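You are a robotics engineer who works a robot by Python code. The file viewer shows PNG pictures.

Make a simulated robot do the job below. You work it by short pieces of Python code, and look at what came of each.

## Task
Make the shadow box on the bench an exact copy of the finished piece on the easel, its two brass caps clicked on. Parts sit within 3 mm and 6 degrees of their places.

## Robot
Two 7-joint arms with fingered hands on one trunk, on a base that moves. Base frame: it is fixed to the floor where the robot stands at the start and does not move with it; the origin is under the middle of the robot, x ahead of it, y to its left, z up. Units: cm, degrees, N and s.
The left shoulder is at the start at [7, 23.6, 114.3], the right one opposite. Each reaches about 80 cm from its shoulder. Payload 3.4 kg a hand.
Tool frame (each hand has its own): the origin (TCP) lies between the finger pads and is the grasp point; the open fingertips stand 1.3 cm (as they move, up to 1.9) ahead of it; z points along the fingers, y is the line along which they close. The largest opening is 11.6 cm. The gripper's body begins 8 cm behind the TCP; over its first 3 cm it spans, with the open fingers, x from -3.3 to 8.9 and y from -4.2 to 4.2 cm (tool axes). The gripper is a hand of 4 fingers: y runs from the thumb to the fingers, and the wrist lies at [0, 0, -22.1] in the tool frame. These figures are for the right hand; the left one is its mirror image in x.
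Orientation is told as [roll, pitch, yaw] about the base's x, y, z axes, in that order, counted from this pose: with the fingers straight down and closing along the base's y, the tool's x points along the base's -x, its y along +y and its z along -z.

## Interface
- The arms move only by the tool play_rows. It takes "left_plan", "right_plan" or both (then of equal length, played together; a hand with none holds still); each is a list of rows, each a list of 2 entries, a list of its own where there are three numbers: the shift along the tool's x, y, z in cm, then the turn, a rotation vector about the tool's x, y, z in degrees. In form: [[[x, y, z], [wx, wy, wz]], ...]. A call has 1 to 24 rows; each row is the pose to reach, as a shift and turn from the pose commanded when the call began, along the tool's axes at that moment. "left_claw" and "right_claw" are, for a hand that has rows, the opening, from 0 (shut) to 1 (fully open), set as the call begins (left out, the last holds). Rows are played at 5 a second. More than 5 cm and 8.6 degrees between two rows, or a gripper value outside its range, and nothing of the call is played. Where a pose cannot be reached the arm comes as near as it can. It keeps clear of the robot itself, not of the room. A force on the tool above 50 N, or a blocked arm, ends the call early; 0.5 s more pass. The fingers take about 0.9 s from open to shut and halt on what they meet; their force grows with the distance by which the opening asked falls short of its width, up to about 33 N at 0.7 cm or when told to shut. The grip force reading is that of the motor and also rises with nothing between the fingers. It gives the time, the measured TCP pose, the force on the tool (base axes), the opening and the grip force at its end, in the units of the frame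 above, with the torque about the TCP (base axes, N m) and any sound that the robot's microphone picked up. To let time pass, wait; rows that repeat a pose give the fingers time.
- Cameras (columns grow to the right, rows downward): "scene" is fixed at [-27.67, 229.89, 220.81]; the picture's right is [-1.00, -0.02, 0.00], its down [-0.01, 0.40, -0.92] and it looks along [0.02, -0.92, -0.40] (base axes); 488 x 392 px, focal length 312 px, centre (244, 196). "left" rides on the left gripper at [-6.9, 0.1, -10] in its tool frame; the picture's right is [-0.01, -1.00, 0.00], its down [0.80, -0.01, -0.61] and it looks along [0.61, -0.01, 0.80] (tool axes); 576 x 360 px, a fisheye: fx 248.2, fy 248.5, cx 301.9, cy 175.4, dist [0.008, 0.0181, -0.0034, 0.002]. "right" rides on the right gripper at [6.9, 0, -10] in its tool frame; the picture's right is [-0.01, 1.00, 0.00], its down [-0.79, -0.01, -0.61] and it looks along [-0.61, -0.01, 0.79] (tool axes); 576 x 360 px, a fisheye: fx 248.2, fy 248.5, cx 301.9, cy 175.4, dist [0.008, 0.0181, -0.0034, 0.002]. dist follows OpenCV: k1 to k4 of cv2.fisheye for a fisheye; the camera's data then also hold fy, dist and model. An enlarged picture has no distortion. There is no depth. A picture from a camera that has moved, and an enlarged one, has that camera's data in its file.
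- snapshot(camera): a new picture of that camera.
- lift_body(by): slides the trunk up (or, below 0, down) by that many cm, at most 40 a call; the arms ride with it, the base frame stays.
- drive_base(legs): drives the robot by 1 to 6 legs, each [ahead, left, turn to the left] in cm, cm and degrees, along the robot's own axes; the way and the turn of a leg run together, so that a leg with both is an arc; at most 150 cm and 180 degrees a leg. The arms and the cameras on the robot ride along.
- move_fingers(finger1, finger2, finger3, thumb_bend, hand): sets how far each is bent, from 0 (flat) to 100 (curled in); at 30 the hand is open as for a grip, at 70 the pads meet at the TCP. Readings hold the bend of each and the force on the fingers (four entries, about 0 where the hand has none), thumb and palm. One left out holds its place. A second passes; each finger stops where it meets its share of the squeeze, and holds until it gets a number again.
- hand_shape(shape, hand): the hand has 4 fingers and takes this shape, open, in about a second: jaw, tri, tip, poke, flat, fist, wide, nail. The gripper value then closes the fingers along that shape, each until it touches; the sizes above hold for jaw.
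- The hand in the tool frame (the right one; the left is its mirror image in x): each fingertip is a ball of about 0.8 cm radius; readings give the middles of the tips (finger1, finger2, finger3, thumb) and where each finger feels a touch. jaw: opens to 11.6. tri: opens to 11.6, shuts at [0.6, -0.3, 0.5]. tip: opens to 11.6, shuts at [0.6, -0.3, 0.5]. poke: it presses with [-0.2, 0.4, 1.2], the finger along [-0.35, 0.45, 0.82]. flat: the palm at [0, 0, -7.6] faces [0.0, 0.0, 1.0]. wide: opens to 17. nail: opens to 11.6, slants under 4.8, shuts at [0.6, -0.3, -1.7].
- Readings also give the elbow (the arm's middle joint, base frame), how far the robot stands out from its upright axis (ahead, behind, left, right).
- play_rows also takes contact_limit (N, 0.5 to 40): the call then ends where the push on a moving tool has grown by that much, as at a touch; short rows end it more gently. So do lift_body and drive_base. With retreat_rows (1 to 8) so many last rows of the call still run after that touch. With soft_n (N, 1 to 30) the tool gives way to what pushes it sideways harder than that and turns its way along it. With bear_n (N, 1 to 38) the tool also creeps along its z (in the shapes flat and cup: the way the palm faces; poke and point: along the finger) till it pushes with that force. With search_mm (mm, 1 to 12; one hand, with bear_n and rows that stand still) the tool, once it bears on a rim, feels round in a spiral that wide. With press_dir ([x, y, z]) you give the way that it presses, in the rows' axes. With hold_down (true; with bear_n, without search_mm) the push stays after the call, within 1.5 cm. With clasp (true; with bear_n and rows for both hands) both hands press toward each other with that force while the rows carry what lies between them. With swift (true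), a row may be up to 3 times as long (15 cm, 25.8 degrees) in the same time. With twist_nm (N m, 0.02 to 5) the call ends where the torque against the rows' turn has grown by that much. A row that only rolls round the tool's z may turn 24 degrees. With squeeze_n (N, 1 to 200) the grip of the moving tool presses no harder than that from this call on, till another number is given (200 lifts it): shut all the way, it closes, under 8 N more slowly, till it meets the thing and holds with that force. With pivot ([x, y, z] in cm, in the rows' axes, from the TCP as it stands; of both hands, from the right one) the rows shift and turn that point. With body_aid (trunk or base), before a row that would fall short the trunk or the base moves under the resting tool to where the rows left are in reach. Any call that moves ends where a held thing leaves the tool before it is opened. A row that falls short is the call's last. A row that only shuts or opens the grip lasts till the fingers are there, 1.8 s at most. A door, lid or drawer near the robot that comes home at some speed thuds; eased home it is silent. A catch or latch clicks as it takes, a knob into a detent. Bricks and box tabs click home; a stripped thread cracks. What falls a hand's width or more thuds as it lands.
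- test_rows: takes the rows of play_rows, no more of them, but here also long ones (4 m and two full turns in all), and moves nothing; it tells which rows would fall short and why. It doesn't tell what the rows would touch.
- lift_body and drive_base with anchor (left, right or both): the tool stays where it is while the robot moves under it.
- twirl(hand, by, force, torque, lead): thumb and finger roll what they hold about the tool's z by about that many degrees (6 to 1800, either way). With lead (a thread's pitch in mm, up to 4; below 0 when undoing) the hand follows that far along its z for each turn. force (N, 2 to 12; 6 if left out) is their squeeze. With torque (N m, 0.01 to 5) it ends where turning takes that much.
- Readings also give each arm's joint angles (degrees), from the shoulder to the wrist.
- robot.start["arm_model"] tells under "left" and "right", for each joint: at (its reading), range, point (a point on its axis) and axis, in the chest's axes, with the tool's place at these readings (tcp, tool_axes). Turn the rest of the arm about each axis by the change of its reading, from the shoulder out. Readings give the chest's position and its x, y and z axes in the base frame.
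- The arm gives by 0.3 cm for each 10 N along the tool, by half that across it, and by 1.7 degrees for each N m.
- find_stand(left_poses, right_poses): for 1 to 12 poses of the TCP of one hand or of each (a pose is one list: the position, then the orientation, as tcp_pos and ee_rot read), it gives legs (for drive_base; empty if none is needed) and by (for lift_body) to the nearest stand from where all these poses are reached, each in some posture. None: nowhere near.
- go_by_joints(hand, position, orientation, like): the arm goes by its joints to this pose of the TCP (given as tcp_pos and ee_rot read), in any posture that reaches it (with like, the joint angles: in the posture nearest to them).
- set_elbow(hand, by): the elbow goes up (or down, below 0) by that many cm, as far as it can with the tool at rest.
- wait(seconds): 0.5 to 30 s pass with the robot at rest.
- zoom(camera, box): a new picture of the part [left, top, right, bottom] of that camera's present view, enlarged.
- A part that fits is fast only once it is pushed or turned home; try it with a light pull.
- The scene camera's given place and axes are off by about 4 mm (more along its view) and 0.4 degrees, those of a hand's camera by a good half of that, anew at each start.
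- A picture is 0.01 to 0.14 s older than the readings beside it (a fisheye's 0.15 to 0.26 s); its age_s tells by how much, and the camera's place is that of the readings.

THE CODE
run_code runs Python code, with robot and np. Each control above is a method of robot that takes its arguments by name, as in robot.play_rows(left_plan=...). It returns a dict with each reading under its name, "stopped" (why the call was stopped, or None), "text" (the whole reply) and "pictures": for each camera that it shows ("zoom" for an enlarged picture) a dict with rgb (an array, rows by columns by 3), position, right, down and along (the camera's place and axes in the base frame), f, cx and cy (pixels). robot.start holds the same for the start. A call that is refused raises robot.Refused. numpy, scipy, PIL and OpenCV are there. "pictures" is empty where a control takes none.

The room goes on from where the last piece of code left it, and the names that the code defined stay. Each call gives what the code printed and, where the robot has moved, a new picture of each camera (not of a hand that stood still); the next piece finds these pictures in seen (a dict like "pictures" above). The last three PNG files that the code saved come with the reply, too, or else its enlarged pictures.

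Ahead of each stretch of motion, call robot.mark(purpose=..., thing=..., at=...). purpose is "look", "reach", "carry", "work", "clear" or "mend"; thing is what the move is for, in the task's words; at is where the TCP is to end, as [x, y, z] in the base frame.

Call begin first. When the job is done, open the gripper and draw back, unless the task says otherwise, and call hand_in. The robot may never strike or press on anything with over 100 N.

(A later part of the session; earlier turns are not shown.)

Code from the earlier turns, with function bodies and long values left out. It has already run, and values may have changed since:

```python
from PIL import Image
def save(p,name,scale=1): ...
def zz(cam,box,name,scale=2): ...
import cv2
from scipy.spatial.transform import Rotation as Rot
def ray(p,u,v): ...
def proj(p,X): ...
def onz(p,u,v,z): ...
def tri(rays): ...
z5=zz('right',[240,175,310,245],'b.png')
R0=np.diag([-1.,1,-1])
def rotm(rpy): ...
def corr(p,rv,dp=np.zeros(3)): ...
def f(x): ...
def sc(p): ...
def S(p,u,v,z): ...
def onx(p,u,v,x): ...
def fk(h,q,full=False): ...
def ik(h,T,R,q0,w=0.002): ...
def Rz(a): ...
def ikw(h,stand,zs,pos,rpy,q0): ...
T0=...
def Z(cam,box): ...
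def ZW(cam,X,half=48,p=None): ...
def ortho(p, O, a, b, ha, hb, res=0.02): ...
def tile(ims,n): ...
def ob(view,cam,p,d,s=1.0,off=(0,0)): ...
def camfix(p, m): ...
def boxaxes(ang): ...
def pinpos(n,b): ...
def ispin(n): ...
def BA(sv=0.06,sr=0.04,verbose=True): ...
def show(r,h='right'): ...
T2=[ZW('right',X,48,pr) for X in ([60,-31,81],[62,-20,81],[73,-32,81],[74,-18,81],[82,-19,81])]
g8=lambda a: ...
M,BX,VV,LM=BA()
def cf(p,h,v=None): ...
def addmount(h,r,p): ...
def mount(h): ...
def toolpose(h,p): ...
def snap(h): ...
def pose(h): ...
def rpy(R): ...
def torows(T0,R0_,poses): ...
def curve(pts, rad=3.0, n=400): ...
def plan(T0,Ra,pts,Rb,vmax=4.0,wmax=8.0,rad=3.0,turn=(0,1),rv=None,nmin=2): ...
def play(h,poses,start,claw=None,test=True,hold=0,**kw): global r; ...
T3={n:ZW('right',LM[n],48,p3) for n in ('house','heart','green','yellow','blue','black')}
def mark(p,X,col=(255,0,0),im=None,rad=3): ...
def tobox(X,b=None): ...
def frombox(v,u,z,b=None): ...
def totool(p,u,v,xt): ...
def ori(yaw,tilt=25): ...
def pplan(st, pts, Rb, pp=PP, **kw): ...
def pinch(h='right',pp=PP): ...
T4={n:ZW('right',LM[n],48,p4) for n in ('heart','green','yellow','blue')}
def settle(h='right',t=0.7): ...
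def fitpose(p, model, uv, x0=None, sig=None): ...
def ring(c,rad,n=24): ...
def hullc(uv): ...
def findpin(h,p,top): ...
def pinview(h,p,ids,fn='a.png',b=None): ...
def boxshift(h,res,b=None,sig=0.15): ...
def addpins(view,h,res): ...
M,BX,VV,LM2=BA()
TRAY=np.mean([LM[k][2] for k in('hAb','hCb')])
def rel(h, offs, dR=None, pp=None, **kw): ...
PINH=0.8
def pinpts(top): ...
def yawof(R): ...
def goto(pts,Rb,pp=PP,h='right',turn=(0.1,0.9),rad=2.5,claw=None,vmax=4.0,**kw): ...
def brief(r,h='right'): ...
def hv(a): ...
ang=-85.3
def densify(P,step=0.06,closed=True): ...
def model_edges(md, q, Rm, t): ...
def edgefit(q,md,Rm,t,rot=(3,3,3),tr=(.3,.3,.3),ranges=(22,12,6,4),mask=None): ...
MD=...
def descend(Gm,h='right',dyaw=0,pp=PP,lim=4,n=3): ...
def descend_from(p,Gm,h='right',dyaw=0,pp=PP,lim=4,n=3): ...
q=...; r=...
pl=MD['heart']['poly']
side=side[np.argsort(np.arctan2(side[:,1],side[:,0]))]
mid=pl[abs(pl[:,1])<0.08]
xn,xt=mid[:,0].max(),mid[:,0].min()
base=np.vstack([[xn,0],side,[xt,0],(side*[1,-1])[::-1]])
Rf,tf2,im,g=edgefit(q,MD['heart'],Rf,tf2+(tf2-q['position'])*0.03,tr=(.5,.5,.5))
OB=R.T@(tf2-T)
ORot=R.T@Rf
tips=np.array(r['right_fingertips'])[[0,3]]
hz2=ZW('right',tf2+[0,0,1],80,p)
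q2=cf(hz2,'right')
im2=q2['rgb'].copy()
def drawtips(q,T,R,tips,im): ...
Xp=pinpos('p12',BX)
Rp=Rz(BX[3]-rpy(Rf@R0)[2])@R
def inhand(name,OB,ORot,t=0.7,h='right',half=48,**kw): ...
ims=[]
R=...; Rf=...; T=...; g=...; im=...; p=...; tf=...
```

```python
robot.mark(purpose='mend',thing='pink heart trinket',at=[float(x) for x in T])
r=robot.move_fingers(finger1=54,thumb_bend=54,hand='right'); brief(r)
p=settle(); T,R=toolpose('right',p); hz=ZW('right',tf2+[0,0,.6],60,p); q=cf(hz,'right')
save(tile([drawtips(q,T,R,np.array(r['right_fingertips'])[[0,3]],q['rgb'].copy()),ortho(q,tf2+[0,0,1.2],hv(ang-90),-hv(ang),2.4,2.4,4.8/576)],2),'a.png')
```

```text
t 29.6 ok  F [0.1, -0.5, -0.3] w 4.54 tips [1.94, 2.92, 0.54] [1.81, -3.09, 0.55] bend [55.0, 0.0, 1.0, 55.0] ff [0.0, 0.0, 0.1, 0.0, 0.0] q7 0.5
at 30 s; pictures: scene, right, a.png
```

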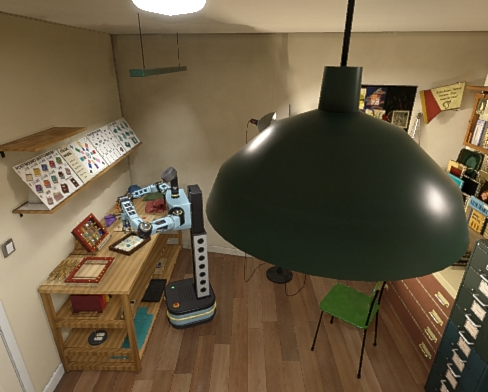

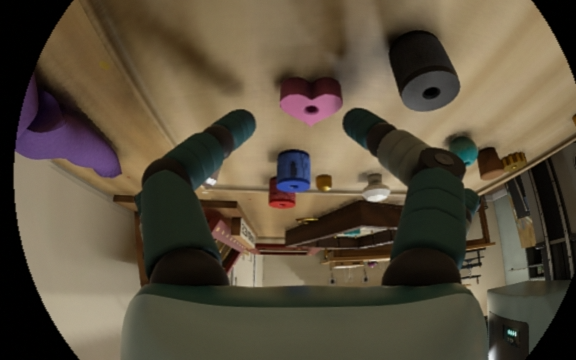

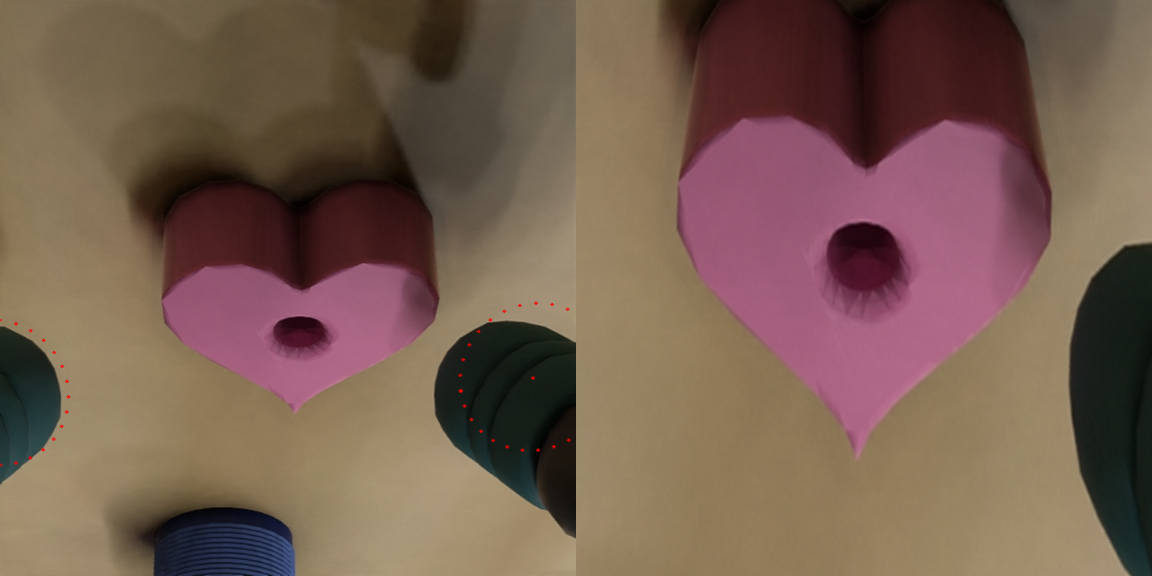

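```python
PP=np.array([1.79,-0.1,0.45])
t0=tf2+0.17*hv(ang)
Rf,tf,im,g=edgefit(q,MD['heart'],Rz(ang-2),t0,rot=(.3,.3,3),tr=(.4,.4,.4)); print(tf-t0,g,rpy(Rf@R0),tf); ang2=rpy(Rf@R0)[2]
G=tf+0.5*hv(ang2)+[0,0,0.88]; print(G-(T+R@PP))
robot.mark(purpose='mend',thing='pink heart trinket',at=[float(x) for x in G-R@PP])
T,R=toolpose('right',p); d=G-(T+R@PP)
rel('right',[[d[0],d[1],d[2]*.45],[d[0],d[1],d[2]*.8],d],contact_limit=3,squeeze_n=7); brief(r)
p,T,R,Rf,tf,OB,ORot,im1,g=inhand('heart',R.T@(tf-d-T),R.T@Rf); print('pinch in heart frame',(PP-OB)@ORot,g)
r=robot.move_fingers(finger1=63,thumb_bend=62,hand='right'); brief(r)
p,T,R,Rf,tf,OB,ORot,im2,g=inhand('heart',OB,ORot,ranges=(40,22,12,6,4)); print('pinch in heart frame',(PP-OB)@ORot,g,rpy(Rf@R0))
save(tile([im1,im2],2),'a.png')
```

```text
[-0.01  0.21 -0.16] 0.7988826815642458 [  0.1    0.09 -87.16] [ 79.31 -27.09  80.57]
[-0.45 -0.03 -1.49]
t 31.1 STOP stopped in row 3 (right hand): the force on the tool changed by as much as was asked; the  F [-0.4, -0.3, -0.2] w 4.79 tips [1.98, 3.2, 0.37] [1.84, -3.12, 0.44] bend [53.0, 0.0, 0.0, 53.0] ff [0.0, 0.0, 0.0, 0.0, 0.0] q7 -0.5
pinch in heart frame [0.45 0.08 1.04] 0.7857142857142857
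t 32.2 ok  F [-0.9, -0.5, 1.0] w 3.18 tips [1.86, 2.73, 0.46] [1.81, -2.11, 0.5] bend [57.0, 0.0, 0.0, 62.0] ff [1.2, 0.0, 0.2, 0.1, 0.2] q7 -0.5
pinch in heart frame [0.45 0.46 1.1 ] 0.776536312849162 [  0.38   0.14 -88.72]
at 32 s; pictures: scene, right, a.png
```

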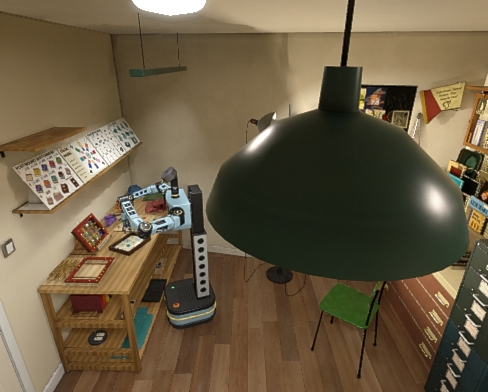

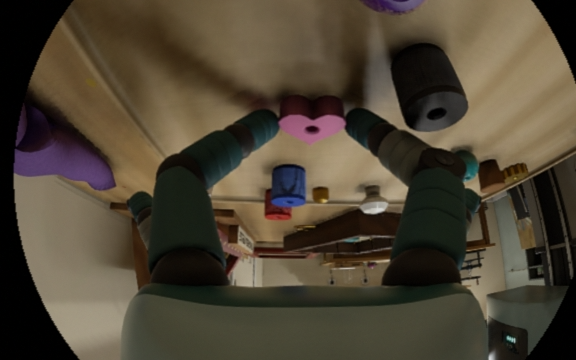

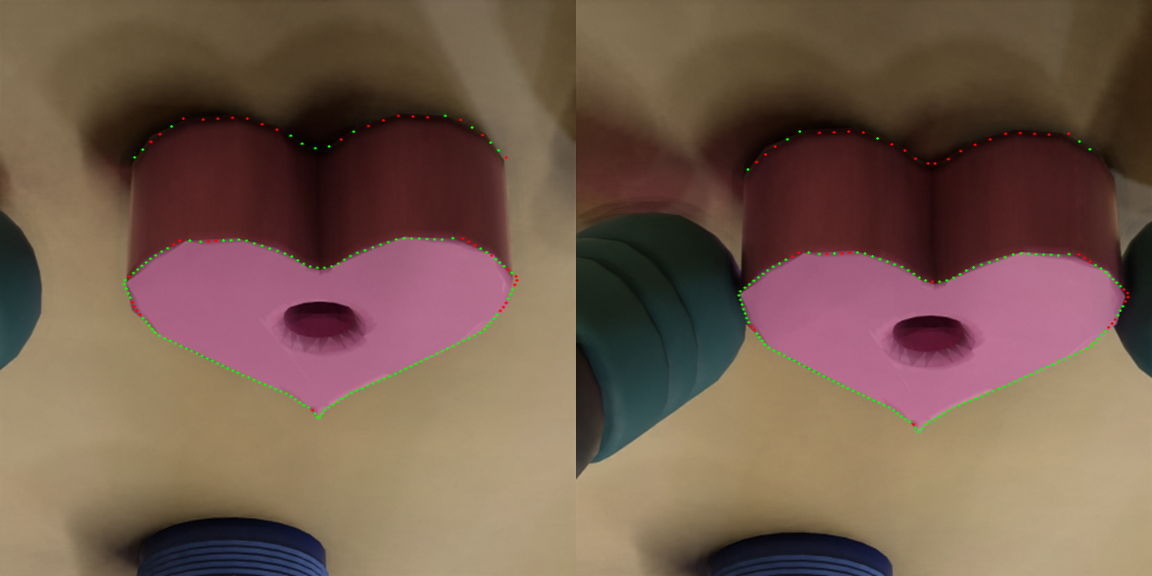

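```python
r=robot.move_fingers(finger1=64,thumb_bend=64,hand='right'); brief(r)
p,T,R,Rf,tf,OB,ORot,im2,g=inhand('heart',OB,ORot,half=56); print('pinch in heart frame',(PP-OB)@ORot,g,rpy(Rf@R0))
save(im2,'a.png')
```

```text
t 33.7 ok  F [0.3, 0.5, 2.3] w 2.93 tips [1.89, 2.79, 0.53] [1.83, -1.75, 0.34] bend [56.0, 0.0, 0.0, 63.0] ff [4.2, 0.1, 0.1, 0.0, 2.0] q7 -0.5
pinch in heart frame [0.45 0.68 1.1 ] 0.776536312849162 [  1.52   0.17 -89.8 ]
at 34 s; pictures: scene, a.png
```

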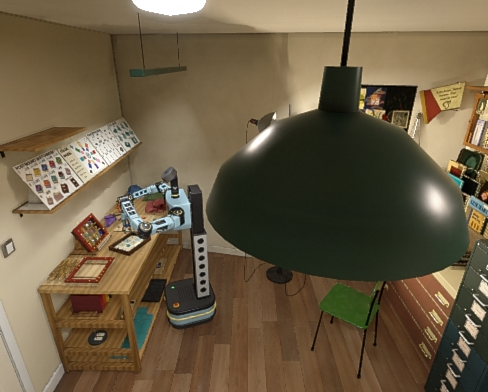

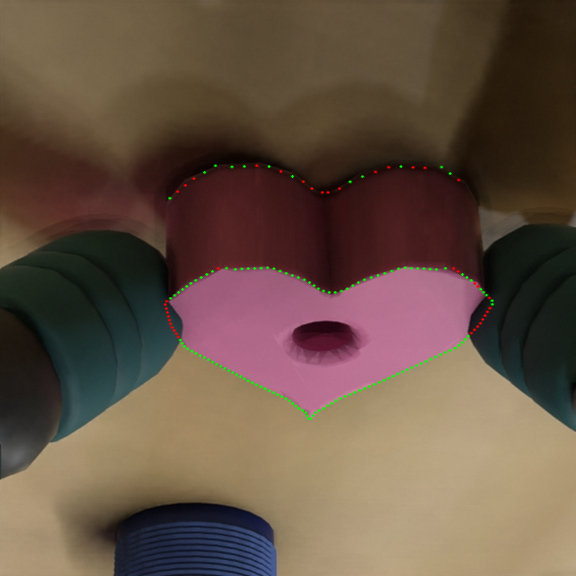

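```python
Rp=Rz(BX[3]-rpy(Rf@R0)[2])@R
robot.mark(purpose='carry',thing='pink heart trinket',at=[float(x) for x in Xp-[0,0,PINH]-Rp@OB])
rel('right',[[0,0,.5],[0,0,1.2]]); brief(r)
ims=[]
for t_ in (0.3,1.0):
    p,T,R,Rf,tf,OB2,OR2,im,g=inhand('heart',OB,ORot,t_,half=56); print(OB2-OB,Rot.from_matrix(OR2@ORot.T).as_rotvec(degrees=True),g,rpy(Rf@R0)); ims.append(im)
save(tile(ims,2),'a.png')
```

```text
t 34.6 ok  F [-0.6, 1.5, -0.8] w 2.95 tips [1.89, 2.79, 0.53] [1.74, -1.69, 0.63] bend [56.0, 0.0, 0.0, 66.0] ff [2.0, 0.0, 0.0, 0.0, 2.1] q7 0.5
[ 0.   -0.03  0.05] [-0.55  0.39 -0.51] 0.8212290502793296 [  1.46  -0.2  -89.14]
[ 0.   -0.03  0.05] [-0.54  0.41 -0.52] 0.8435754189944135 [  1.47  -0.22 -89.12]
at 35 s; pictures: scene, right, a.png
```

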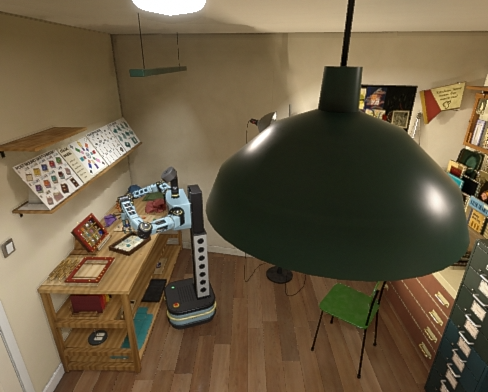

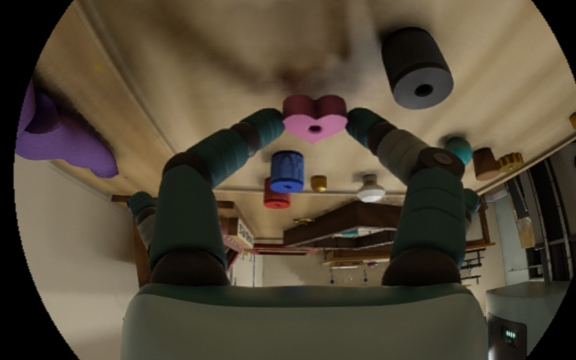

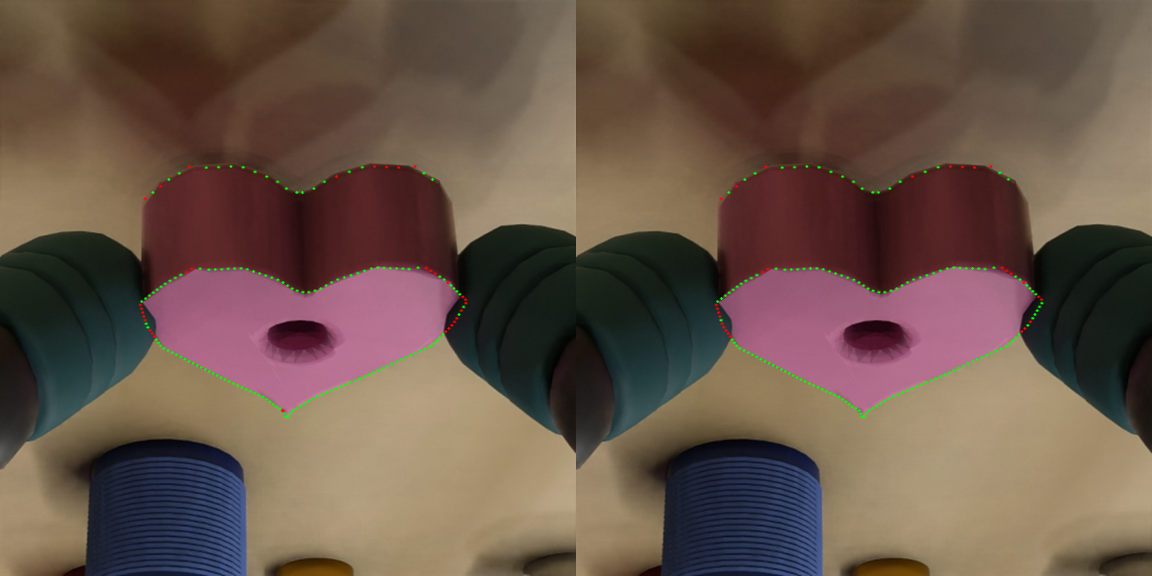

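```python
OB,ORot=OB2,OR2
Rp=Rz(BX[3])@ORot.T
def hovercheck(name,pin,ids,OB,ORot,half=56,**kw):
    p,T,R,Rf,tf,OB2,OR2,im,g=inhand(name,OB,ORot,half=half,**kw)
    print('in hand moved',OB2-OB,Rot.from_matrix(OR2@ORot.T).as_rotvec(degrees=True),'fit',round(g,2))
    res=pinview('right',p,ids,'a.png'); print([(n,round(a,2)) for n,z,c,a in res]); res=[x for x in res if 0.85<x[3]<1.15]
    sh,e=boxshift('right',res); print('box shift',sh,'res',e)
    Xp=pinpos(pin,BX)+sh; print('hole - pin top',tf-Xp,'turn',Rot.from_matrix(Rf@Rz(BX[3]).T).as_rotvec(degrees=True))
    a=np.array(Image.open('a.png')); a=cv2.resize(a,None,fx=0.5,fy=0.5,interpolation=cv2.INTER_AREA); out=np.zeros((576,576+a.shape[1],3),np.uint8); out[:,:576]=im; out[:a.shape[0],576:]=a; save(out,'a.png')
    return Xp,tf,Rf,OB2,OR2
goto([tf+[0,0,4],Xp+[0,0,4.2],Xp+[0,0,1.5]],Rp,pp=OB,turn=(0.06,0.9)); brief(r)
Xp,tf,Rf,OB,ORot=hovercheck('heart','p12',['p01','p02','p03','p10','p12','p13','p20','p21','p23'],OB,ORot)
```

```text
t 38.4 ok  F [-0.6, 0.2, 0.7] w 2.95 tips [1.89, 2.79, 0.53] [1.74, -1.69, 0.63] bend [56.0, 0.0, 0.0, 66.0] ff [1.9, 0.0, 0.0, 0.1, 1.9] q7 1.7
in hand moved [-0.06  0.    0.07] [-2.07 -0.39 -1.99] fit 0.82
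[('p01', 0.98), ('p03', 0.99), ('p10', 0.97), ('p12', 0.98), ('p13', 0.93), ('p20', 1.0)]
box shift [-0.01  0.06  0.12] res [ 0.   -0.   -0.   -0.01  0.    0.01  0.   -0.   -0.   -0.02  0.01  0.02]
hole - pin top [0.25 0.23 1.17] turn [-0.97  0.94  2.57]
at 38 s; pictures: scene, right, a.png
```

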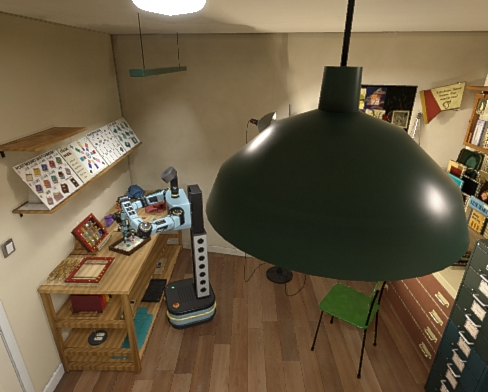

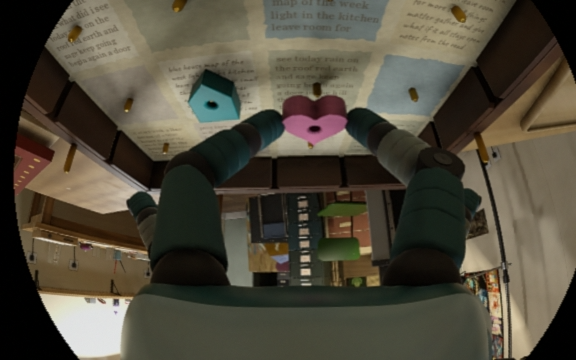

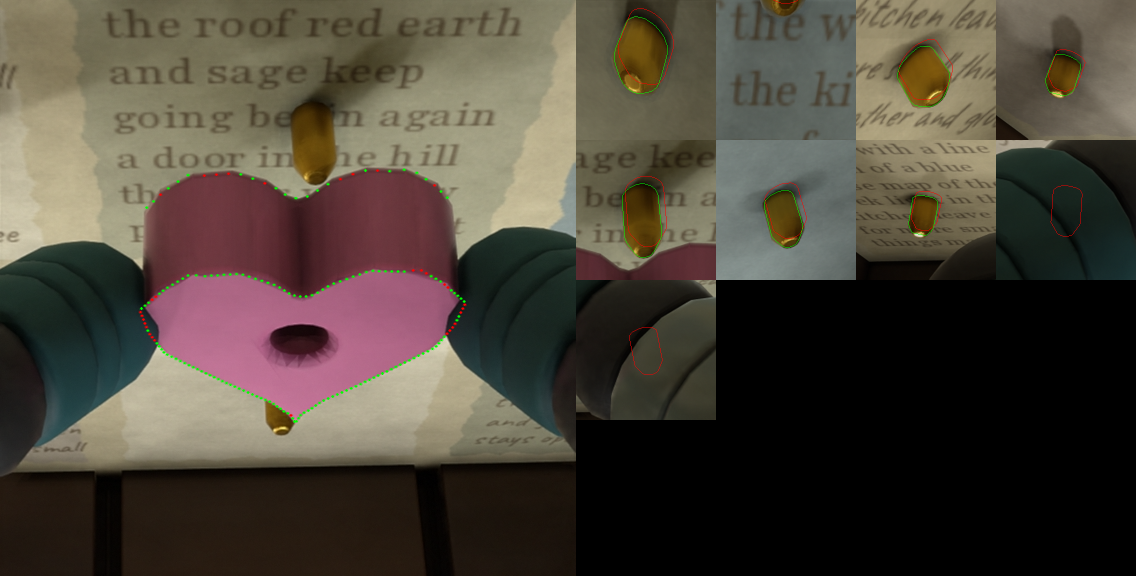

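```python
def insert(Xp,tf,OB,dR,depth=PINH-0.03,lim=2.5,h='right'):
    d=Xp-tf; z1=d[2]+0.45; zs=[z1*0.45,z1]+list(np.linspace(z1,d[2]-depth,4)[1:])
    offs=[[d[0]*(0.7 if i==0 else 1),d[1]*(0.7 if i==0 else 1),z] for i,z in enumerate(zs)]
    return rel(h,offs,dR=dR,pp=OB,contact_limit=lim)
insert(Xp,tf,OB,[0.5,-0.5,-2.6]); brief(r)
Xp,tf,Rf,OB,ORot=hovercheck('heart','p12',['p01','p03','p10','p13','p20','p22'],OB,ORot)
```

```text
t 39.9 ok  F [0.2, 0.4, -0.4] w 2.97 tips [1.89, 2.79, 0.53] [1.74, -1.69, 0.63] bend [56.0, 0.0, 0.0, 65.0] ff [1.6, 0.0, 0.1, 0.0, 2.3] q7 2.6
in hand moved [-0.17 -0.02  0.01] [ 0.83 -7.53  0.03] fit 0.76
[('p01', 0.96), ('p03', 0.98), ('p10', 0.95), ('p13', 0.94), ('p20', 0.86), ('p22', 0.96)]
box shift [-0.08 -0.02 -0.04] res [-0.    0.   -0.01 -0.01 -0.01  0.01 -0.   -0.02  0.02  0.04  0.   -0.02]
hole - pin top [-0.1  -0.03 -0.4 ] turn [ 3.35  7.27 -0.62]
at 40 s; pictures: scene, right, a.png
```

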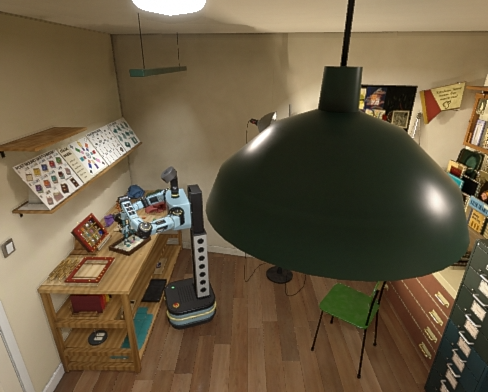

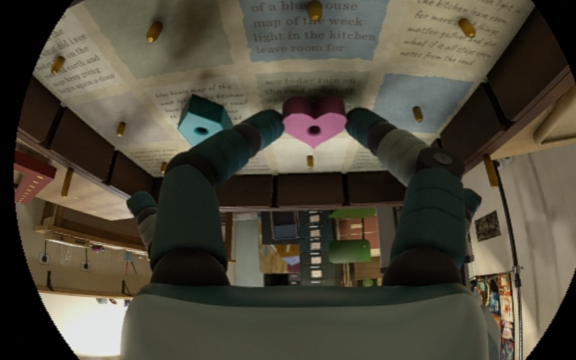

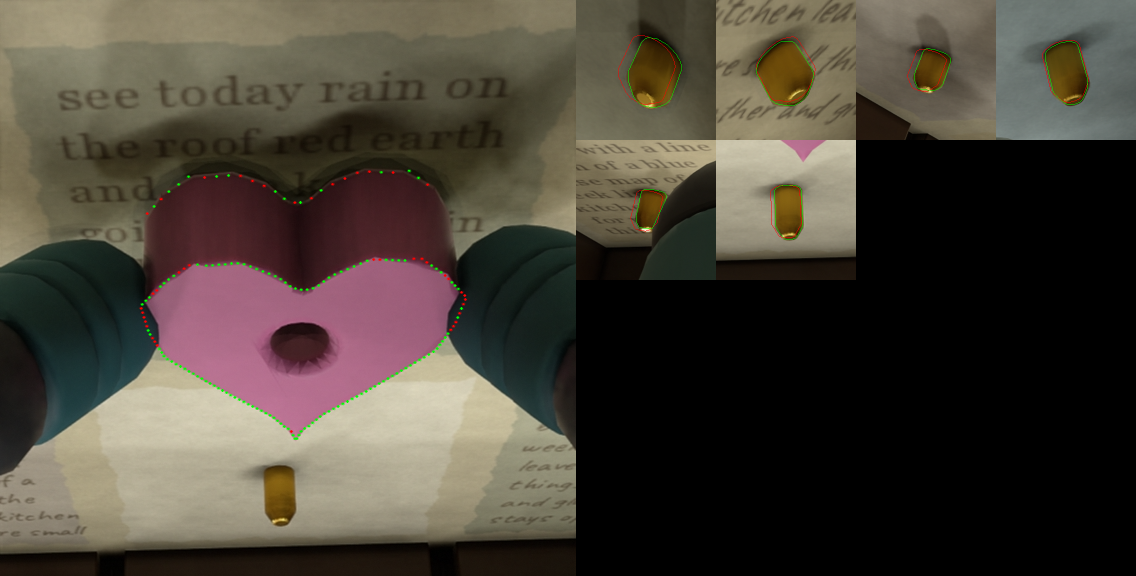

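```python
rel('right',[[0.07,0.0,-0.15],[0.07,0,-0.3]],contact_limit=3); brief(r)
r=robot.move_fingers(finger1=51,thumb_bend=58,hand='right'); brief(r)
T,R=pose('right')
def seatcheck(name,pin,ids,yaw=0,**kw):
    p=settle(); T,R=toolpose('right',p); X=pinpos(pin,BX)-[0,0,PINH]
    return hovercheck(name,pin,ids,R.T@(X-T),R.T@Rz(BX[3]+yaw),ranges=(30,20,12,6,4),**kw)
_=seatcheck('heart','p12',['p01','p03','p10','p13','p20','p22'])
```

```text
t 40.6 ok  F [-0.5, 2.3, 3.3] w 2.96 tips [1.9, 2.73, 0.62] [1.7, -1.67, 0.63] bend [57.0, 0.0, 0.0, 65.0] ff [1.5, 0.1, 0.0, 0.0, 4.1] q7 2.3
t 41.9 ok  F [0.0, -0.9, 3.4] w 5.41 tips [1.87, 3.64, 0.66] [1.7, -3.31, 0.64] bend [51.0, 0.0, 0.0, 54.0] ff [0.1, 0.0, 0.0, 0.1, 2.6] q7 2.3
in hand moved [-0.11 -0.1  -0.17] [ 5.07 -0.    8.26] fit 0.83
[('p01', 1.06), ('p03', 1.04), ('p10', 1.0), ('p13', 0.97), ('p22', 0.98)]
box shift [0.1  0.13 0.29] res [ 0.01 -0.01  0.    0.01 -0.   -0.01 -0.    0.   -0.   -0.  ]
hole - pin top [-0.07 -0.03 -0.89] turn [ 0.13 -0.22 -9.68]
at 42 s; pictures: scene, right, a.png
```

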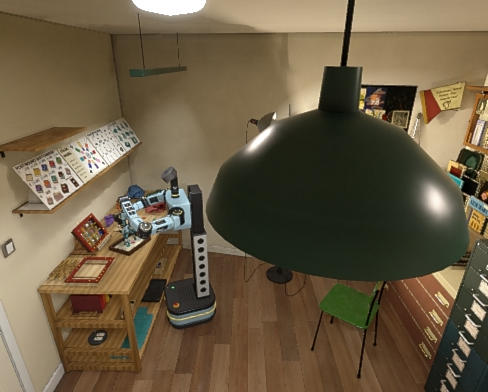

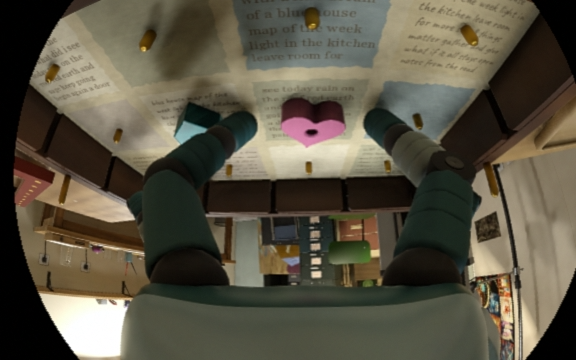

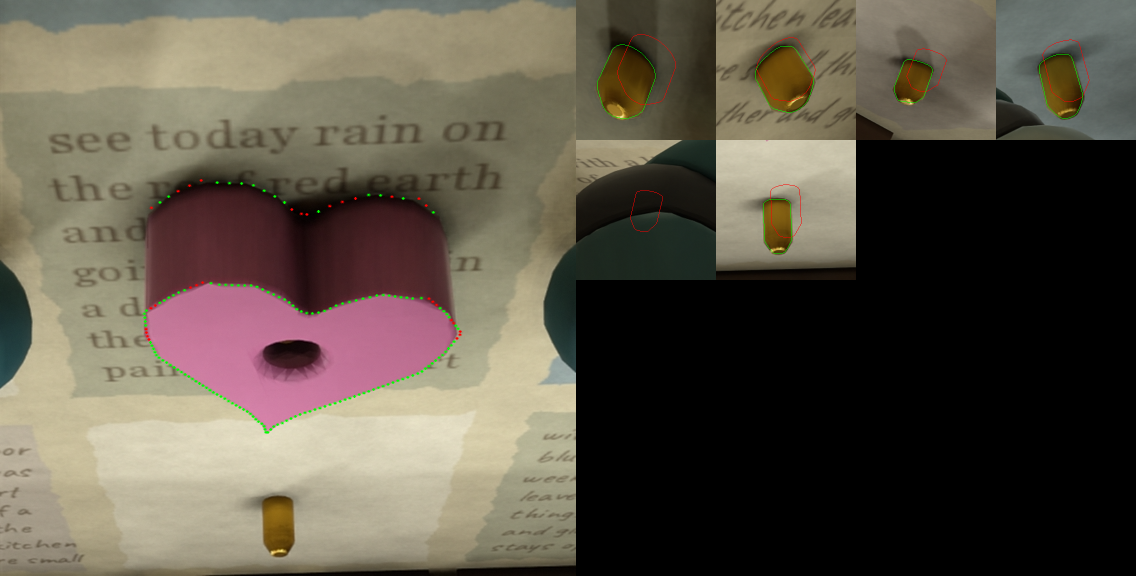

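```python
Xp,tf,Rf,OB,ORot=_
T,R=pose('right'); a=rpy(Rf@R0)[2]
PC=np.array([1.79,0.15,0.45])
G=tf+0.12*hv(a)+[0,0,1.08]; d=G-(T+R@PC); dy=(a+180)-yawof(R); print(d,dy,T+R@PC-tf)
robot.mark(purpose='mend',thing='pink heart trinket',at=[float(x) for x in G-R@PC])
rel('right',[[d[0]*.3,d[1]*.3,d[2]+.1],[d[0]*.8,d[1]*.8,d[2]+.1],d],dR=[0,0,dy],pp=PC); brief(r)
Xp,tf,Rf,OB,ORot=seatcheck('heart','p12',['p01','p03','p10','p13','p22'],yaw=-9.7); print('pinch in heart frame',(PC-OB)@ORot)
```

```text
[-0.66  0.04 -0.01] -9.26191075671619 [ 0.76 -0.1   1.09]
t 43.1 ok  F [-0.1, 0.1, -0.3] w 4.95 tips [1.89, 3.47, 0.67] [1.66, -3.01, 0.52] bend [51.0, 0.0, 0.0, 55.0] ff [0.1, 0.0, 0.1, 0.1, 0.1] q7 12.2
in hand moved [-0.08  0.02 -0.03] [-0.04  0.15 -0.07] fit 0.82
[('p01', 1.02), ('p03', 0.98), ('p10', 0.98), ('p13', 0.96), ('p22', 0.97)]
box shift [-0.    0.04  0.15] res [ 0.01  0.    0.   -0.   -0.01  0.01 -0.   -0.01 -0.   -0.01]
hole - pin top [-0.05 -0.02 -0.88] turn [-0.07 -0.13 -9.62]
pinch in heart frame [0.22 0.06 1.08]
at 43 s; pictures: scene, right, a.png
```

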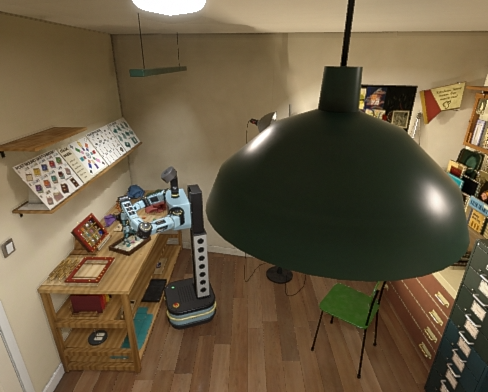

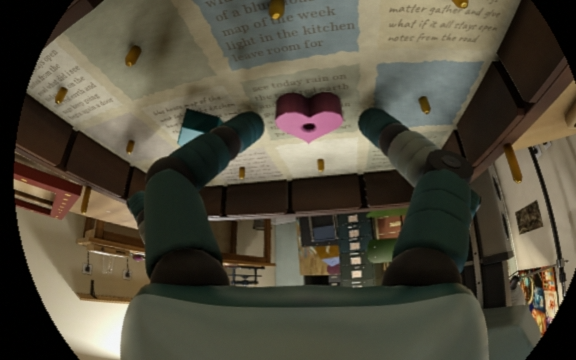

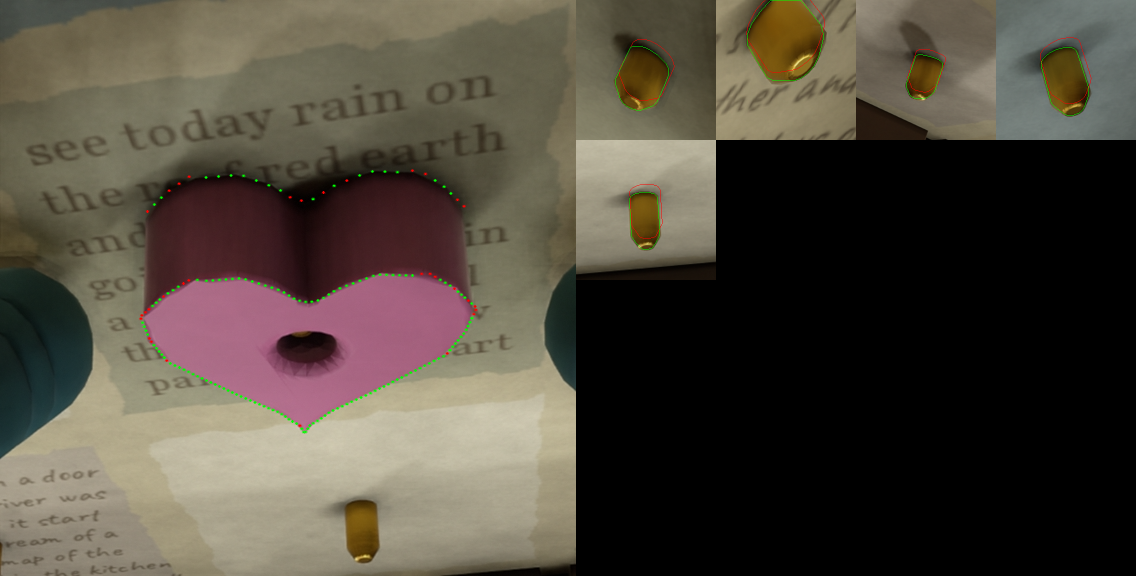

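```python
MD['heart']['poly']=base*1.024
r=robot.move_fingers(finger1=60,thumb_bend=62,hand='right'); brief(r)
Xp,tf,Rf,OB,ORot=seatcheck('heart','p12',['p01','p10','p13','p22'],yaw=-9.7); print('pinch in heart frame',(PC-OB)@ORot)
```

```text
t 44.5 ok  F [0.5, 1.8, 2.5] w 2.88 tips [1.83, 2.44, 0.5] [1.91, -1.9, 0.53] bend [58.0, 0.0, 0.0, 63.0] ff [1.6, 0.0, 0.0, 0.0, 3.8] q7 11.9
in hand moved [-0.07  0.16 -0.02] [ 0.03 -0.48 -0.5 ] fit 0.79
[('p01', 0.99), ('p10', 0.97), ('p13', 0.96), ('p22', 0.97)]
box shift [-0.12 -0.13  0.15] res [ 0.    0.02 -0.01  0.    0.01  0.01 -0.   -0.03]
hole - pin top [-0.    0.02 -0.9 ] turn [ 0.47  0.3  -9.29]
pinch in heart frame [0.15 0.11 1.19]
at 44 s; pictures: scene, right, a.png
```

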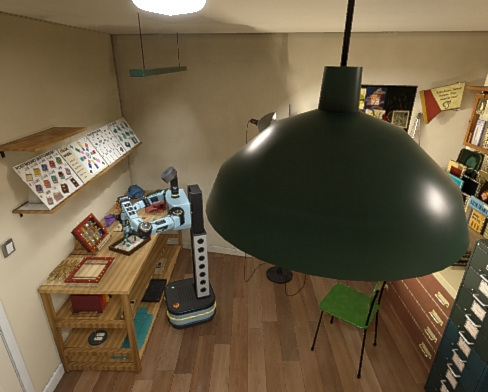

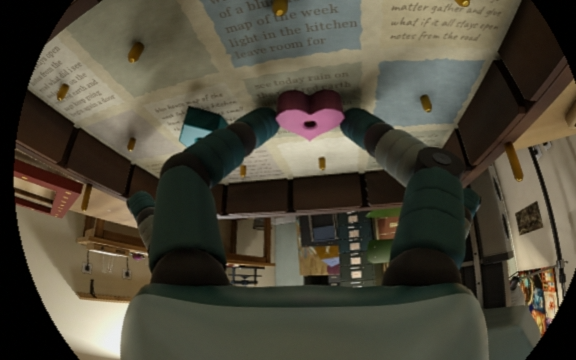

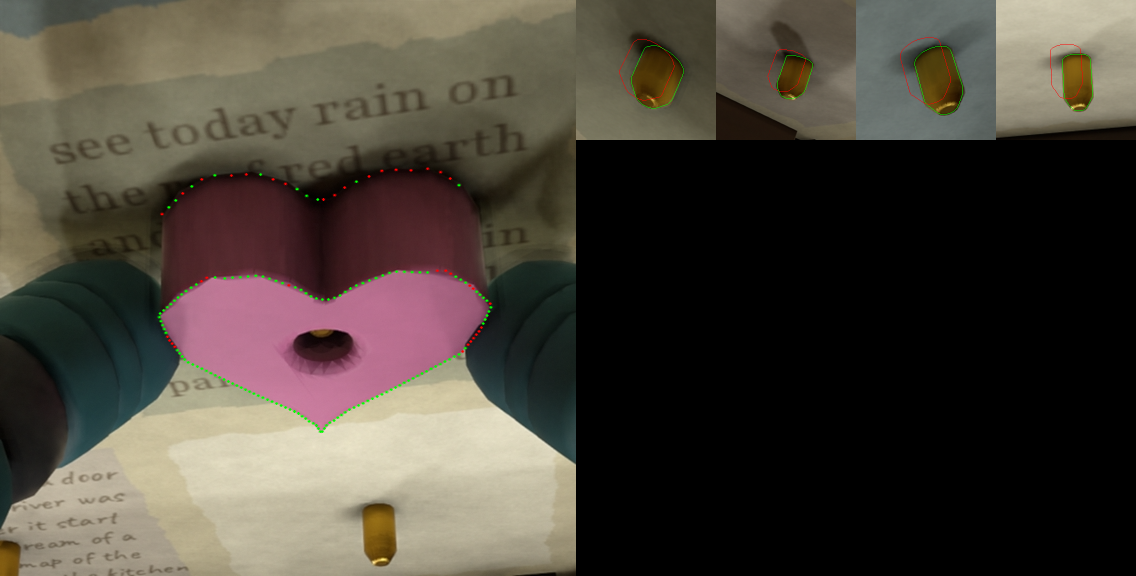

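```python
rel('right',[[0.02,0.05,0.02],[0.04,0.1,0.04],[0.04,0.1,0.04]],dR=[0,0,9.6],pp=OB); brief(r)
_=seatcheck('heart','p12',['p01','p10','p13','p22'],yaw=0)
if abs(Rot.from_matrix(_[2]@Rz(BX[3]).T).as_rotvec(degrees=True)[2])<3:
    r=robot.move_fingers(finger1=53,thumb_bend=57,hand='right'); brief(r)
    _=seatcheck('heart','p12',['p01','p03','p10','p13','p22'],yaw=0)
```

```text
t 45.8 STOP stopped in row 3 (right hand): the held thing left the tool; the commanded pose is now the F [-0.9, 0.1, -0.6] w 2.93 tips [1.89, 2.13, 0.52] [1.75, -2.15, 0.42] bend [60.0, 0.0, 0.0, 59.0] ff [1.3, 0.0, 0.0, 0.0, 0.5] q7 3.6
in hand moved [-0.13 -0.08 -0.29] [-3.28 -3.73 -3.82] fit 0.78
[('p01', 1.06), ('p10', 1.0), ('p13', 0.99), ('p22', 0.99)]
box shift [ 0.09 -0.01  0.3 ] res [-0.01  0.01  0.    0.02  0.   -0.02  0.   -0.01]
hole - pin top [-0.03  0.07 -0.79] turn [0.69 3.87 4.88]
at 46 s; pictures: scene, right, a.png
```

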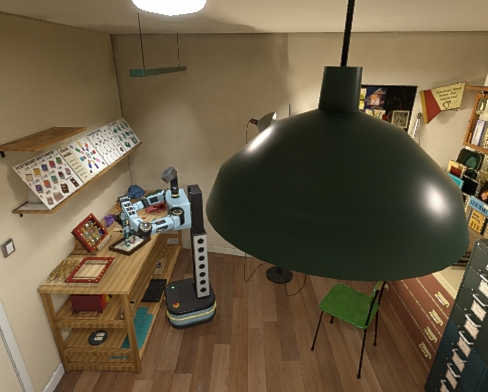

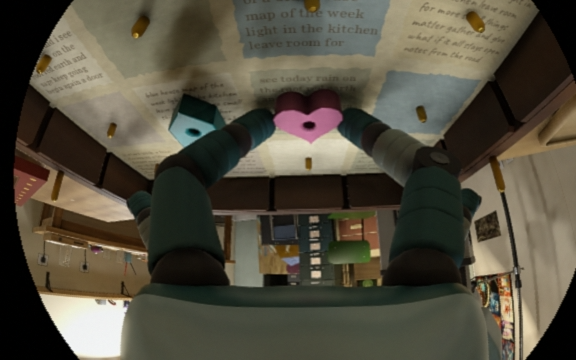

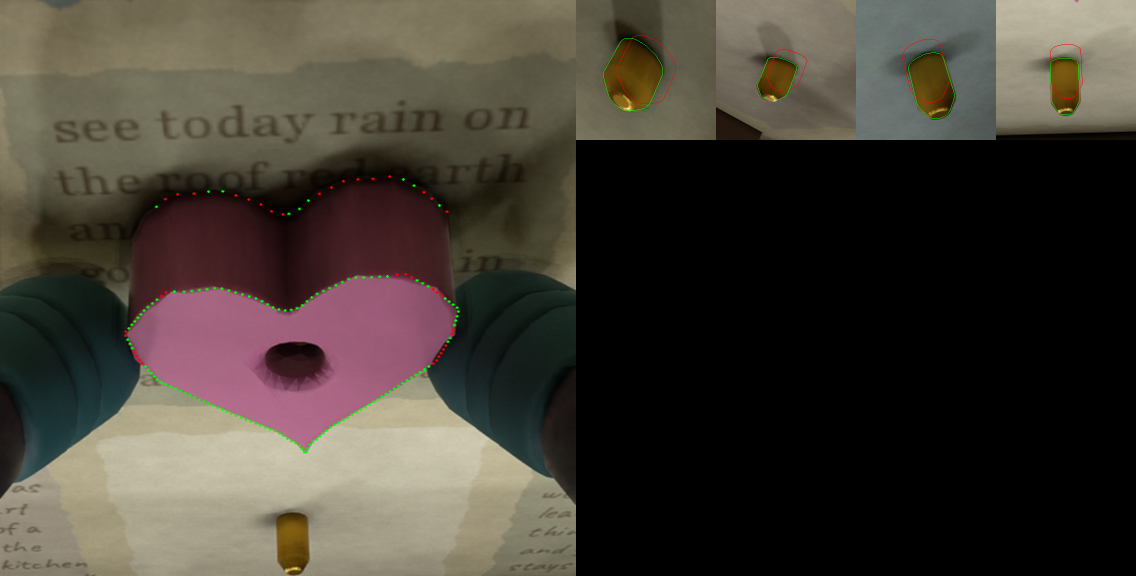

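```python
Xp,tf,Rf,OB,ORot=_
rel('right',[[0,0,0],[0,0,0]],dR=[0,0,-5],pp=OB); brief(r)
_=seatcheck('heart','p12',['p01','p10','p13','p22'],yaw=0)
if abs(Rot.from_matrix(_[2]@Rz(BX[3]).T).as_rotvec(degrees=True)[2])<3:
    r=robot.move_fingers(finger1=54,thumb_bend=55,hand='right'); brief(r)
    _=seatcheck('heart','p12',['p01','p03','p10','p13','p22'],yaw=0)
```

```text
t 46.8 ok  F [-0.3, -0.4, -1.3] w 2.85 tips [1.92, 2.29, 0.38] [1.88, -2.0, 0.36] bend [60.0, 0.0, 0.0, 61.0] ff [1.4, 0.0, 0.1, 0.0, 1.1] q7 8.0
in hand moved [-0.13  0.12 -0.47] [-7.15 -0.24 -3.86] fit 0.81
[('p01', 1.06), ('p10', 1.02), ('p13', 0.98), ('p22', 0.99)]
box shift [ 0.04 -0.06  0.33] res [-0.03  0.03  0.02  0.02  0.   -0.03  0.01 -0.02]
hole - pin top [ 0.01 -0.09 -0.66] turn [-3.53  2.3   6.95]
at 47 s; pictures: scene, right, a.png
```

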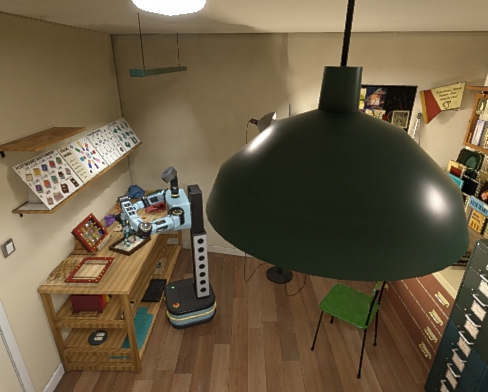

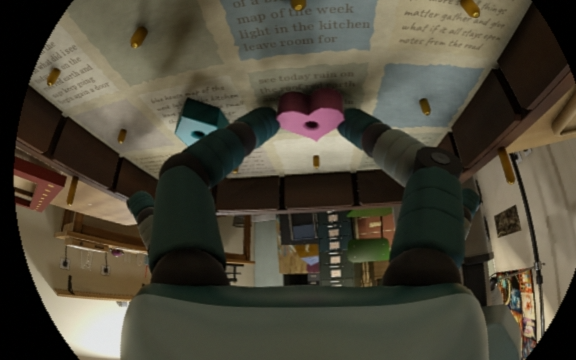

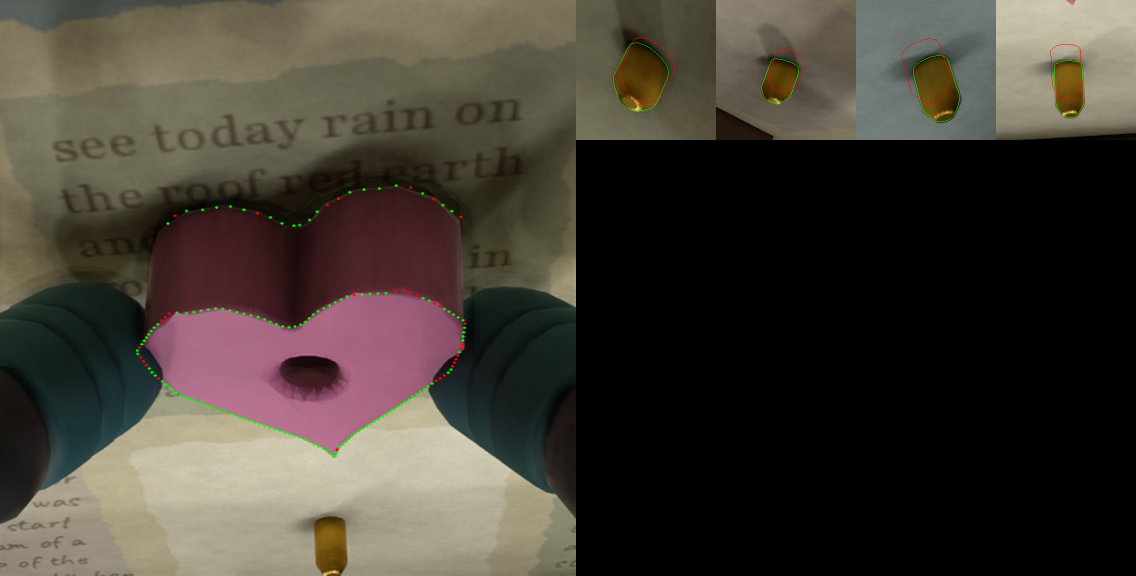

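```python
r=robot.move_fingers(finger1=54,hand='right'); brief(r)
_=seatcheck('heart','p12',['p01','p10','p13','p22'],yaw=2,rot=(3,3,8))
```

```text
t 48.2 ok  F [-0.4, -0.2, 0.7] w 3.51 tips [1.95, 2.99, 0.42] [1.76, -2.01, 0.54] bend [55.0, 0.0, 0.0, 62.0] ff [0.0, 0.0, 0.0, 0.0, 0.0] q7 7.9
in hand moved [-0.07  0.11 -0.25] [-0.17  0.01 -0.44] fit 0.82
[('p01', 1.04), ('p10', 1.01), ('p13', 0.98), ('p22', 0.99)]
box shift [ 0.02 -0.07  0.3 ] res [-0.    0.01 -0.   -0.    0.   -0.    0.   -0.01]
hole - pin top [-0.01 -0.05 -0.85] turn [ 0.07 -0.03  2.46]
at 48 s; pictures: scene, right, a.png
```

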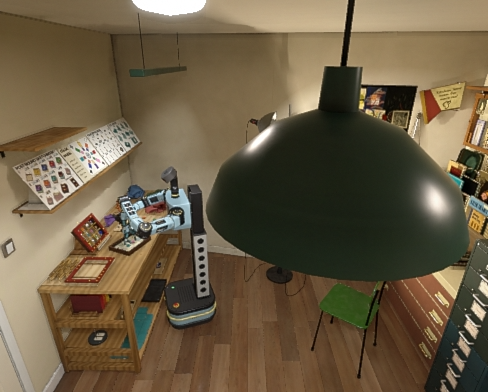

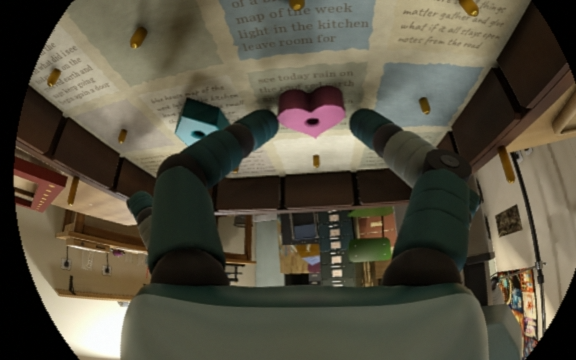

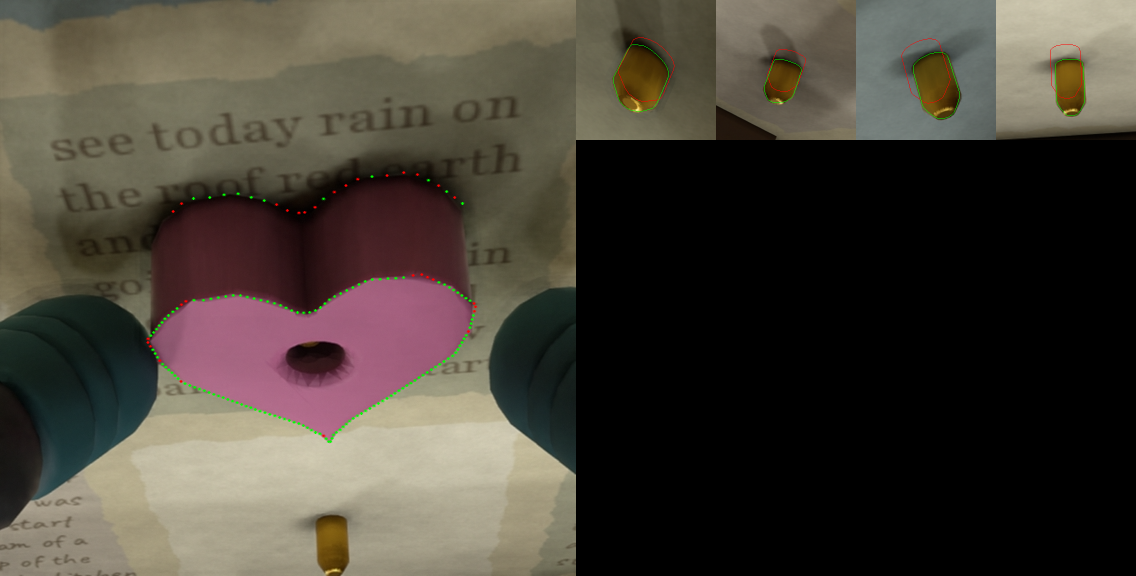

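```python
def starpoly(ro,ri): return np.array([[(ro if k%2==0 else ri)*np.cos(k*np.pi/5),(ro if k%2==0 else ri)*np.sin(k*np.pi/5)] for k in range(10)])
for ro,ri in ((1.95,0.95),(1.95,0.975),(2.0,0.95),(2.0,1.0)):
    out=[]
    for nm,qq in (('R2',cf(T2[0],'right','R2')),('R0',cf(z5,'right','R0'))):
        t0=LM['star']-[0,0,1.2]
        Ra,ta,im,g=edgefit(qq,{'poly':starpoly(ro,ri),'h':1.2,'low':False},Rz(-28.2),t0,rot=(.1,.1,2),tr=(1,1,1),ranges=(8,5,3))
        out+=[round(g,2),round(np.linalg.norm(t0+[0,0,1.2]-qq['position'])/np.linalg.norm(ta+[0,0,1.2]-qq['position']),3),round(rpy(Ra@R0)[2],1)]
    print(ro,ri,out)
robot.mark(purpose='clear',thing='pink heart trinket',at=[float(x) for x in pose('right')[0]])
r=robot.move_fingers(thumb_bend=56,hand='right'); brief(r)
_=seatcheck('heart','p12',['p01','p10','p13','p22'],yaw=2)
ang=-28.2
G=LM['star']-0.575*hv(ang); G[2]=TRAY+1.0; Rg=ori(ang+180,30)
robot.mark(purpose='reach',thing='orange star trinket',at=[float(x) for x in G-Rg@PP])
P=pinch(); goto([P+[0,0,5],G+[0,0,5.5],G+[0,0,1.8]],Rg); brief(r)
p=settle(); T,R=toolpose('right',p); print(T+R@PP-G)
```

```text
1.95 0.95 [0.99, np.float64(1.03), np.float64(-28.0), 0.98, np.float64(1.024), np.float64(-27.9)]
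1.95 0.975 [0.99, np.float64(1.016), np.float64(-28.0), 0.99, np.float64(1.012), np.float64(-28.0)]
2.0 0.95 [0.98, np.float64(1.019), np.float64(-28.0), 0.97, np.float64(1.013), np.float64(-27.9)]
2.0 1.0 [0.99, np.float64(0.993), np.float64(-28.0), 0.98, np.float64(0.987), np.float64(-28.0)]
t 49.1 ok  F [-1.0, 0.6, -1.5] w 4.36 tips [1.96, 3.07, 0.47] [1.82, -2.81, 0.55] bend [54.0, 0.0, 0.0, 56.0] ff [0.0, 0.0, 0.0, 0.1, 0.0] q7 7.9
in hand moved [-0.07  0.1  -0.26] [-0.13  0.06 -0.37] fit 0.83
[('p01', 1.05), ('p10', 1.01), ('p13', 0.98), ('p22', 0.99)]
box shift [ 0.02 -0.06  0.3 ] res [-0.    0.01 -0.   -0.    0.    0.    0.   -0.01]
hole - pin top [-0.   -0.06 -0.84] turn [ 0.05 -0.08  2.39]
t 53.5 ok  F [0.9, -0.6, 0.7] w 4.37 tips [1.96, 3.07, 0.47] [1.82, -2.81, 0.55] bend [54.0, 0.0, 0.0, 56.0] ff [0.0, 0.1, 0.0, 0.1, 0.0] q7 -55.5
[-0.2   0.3   1.82]
at 53 s; pictures: scene, right, a.png
```

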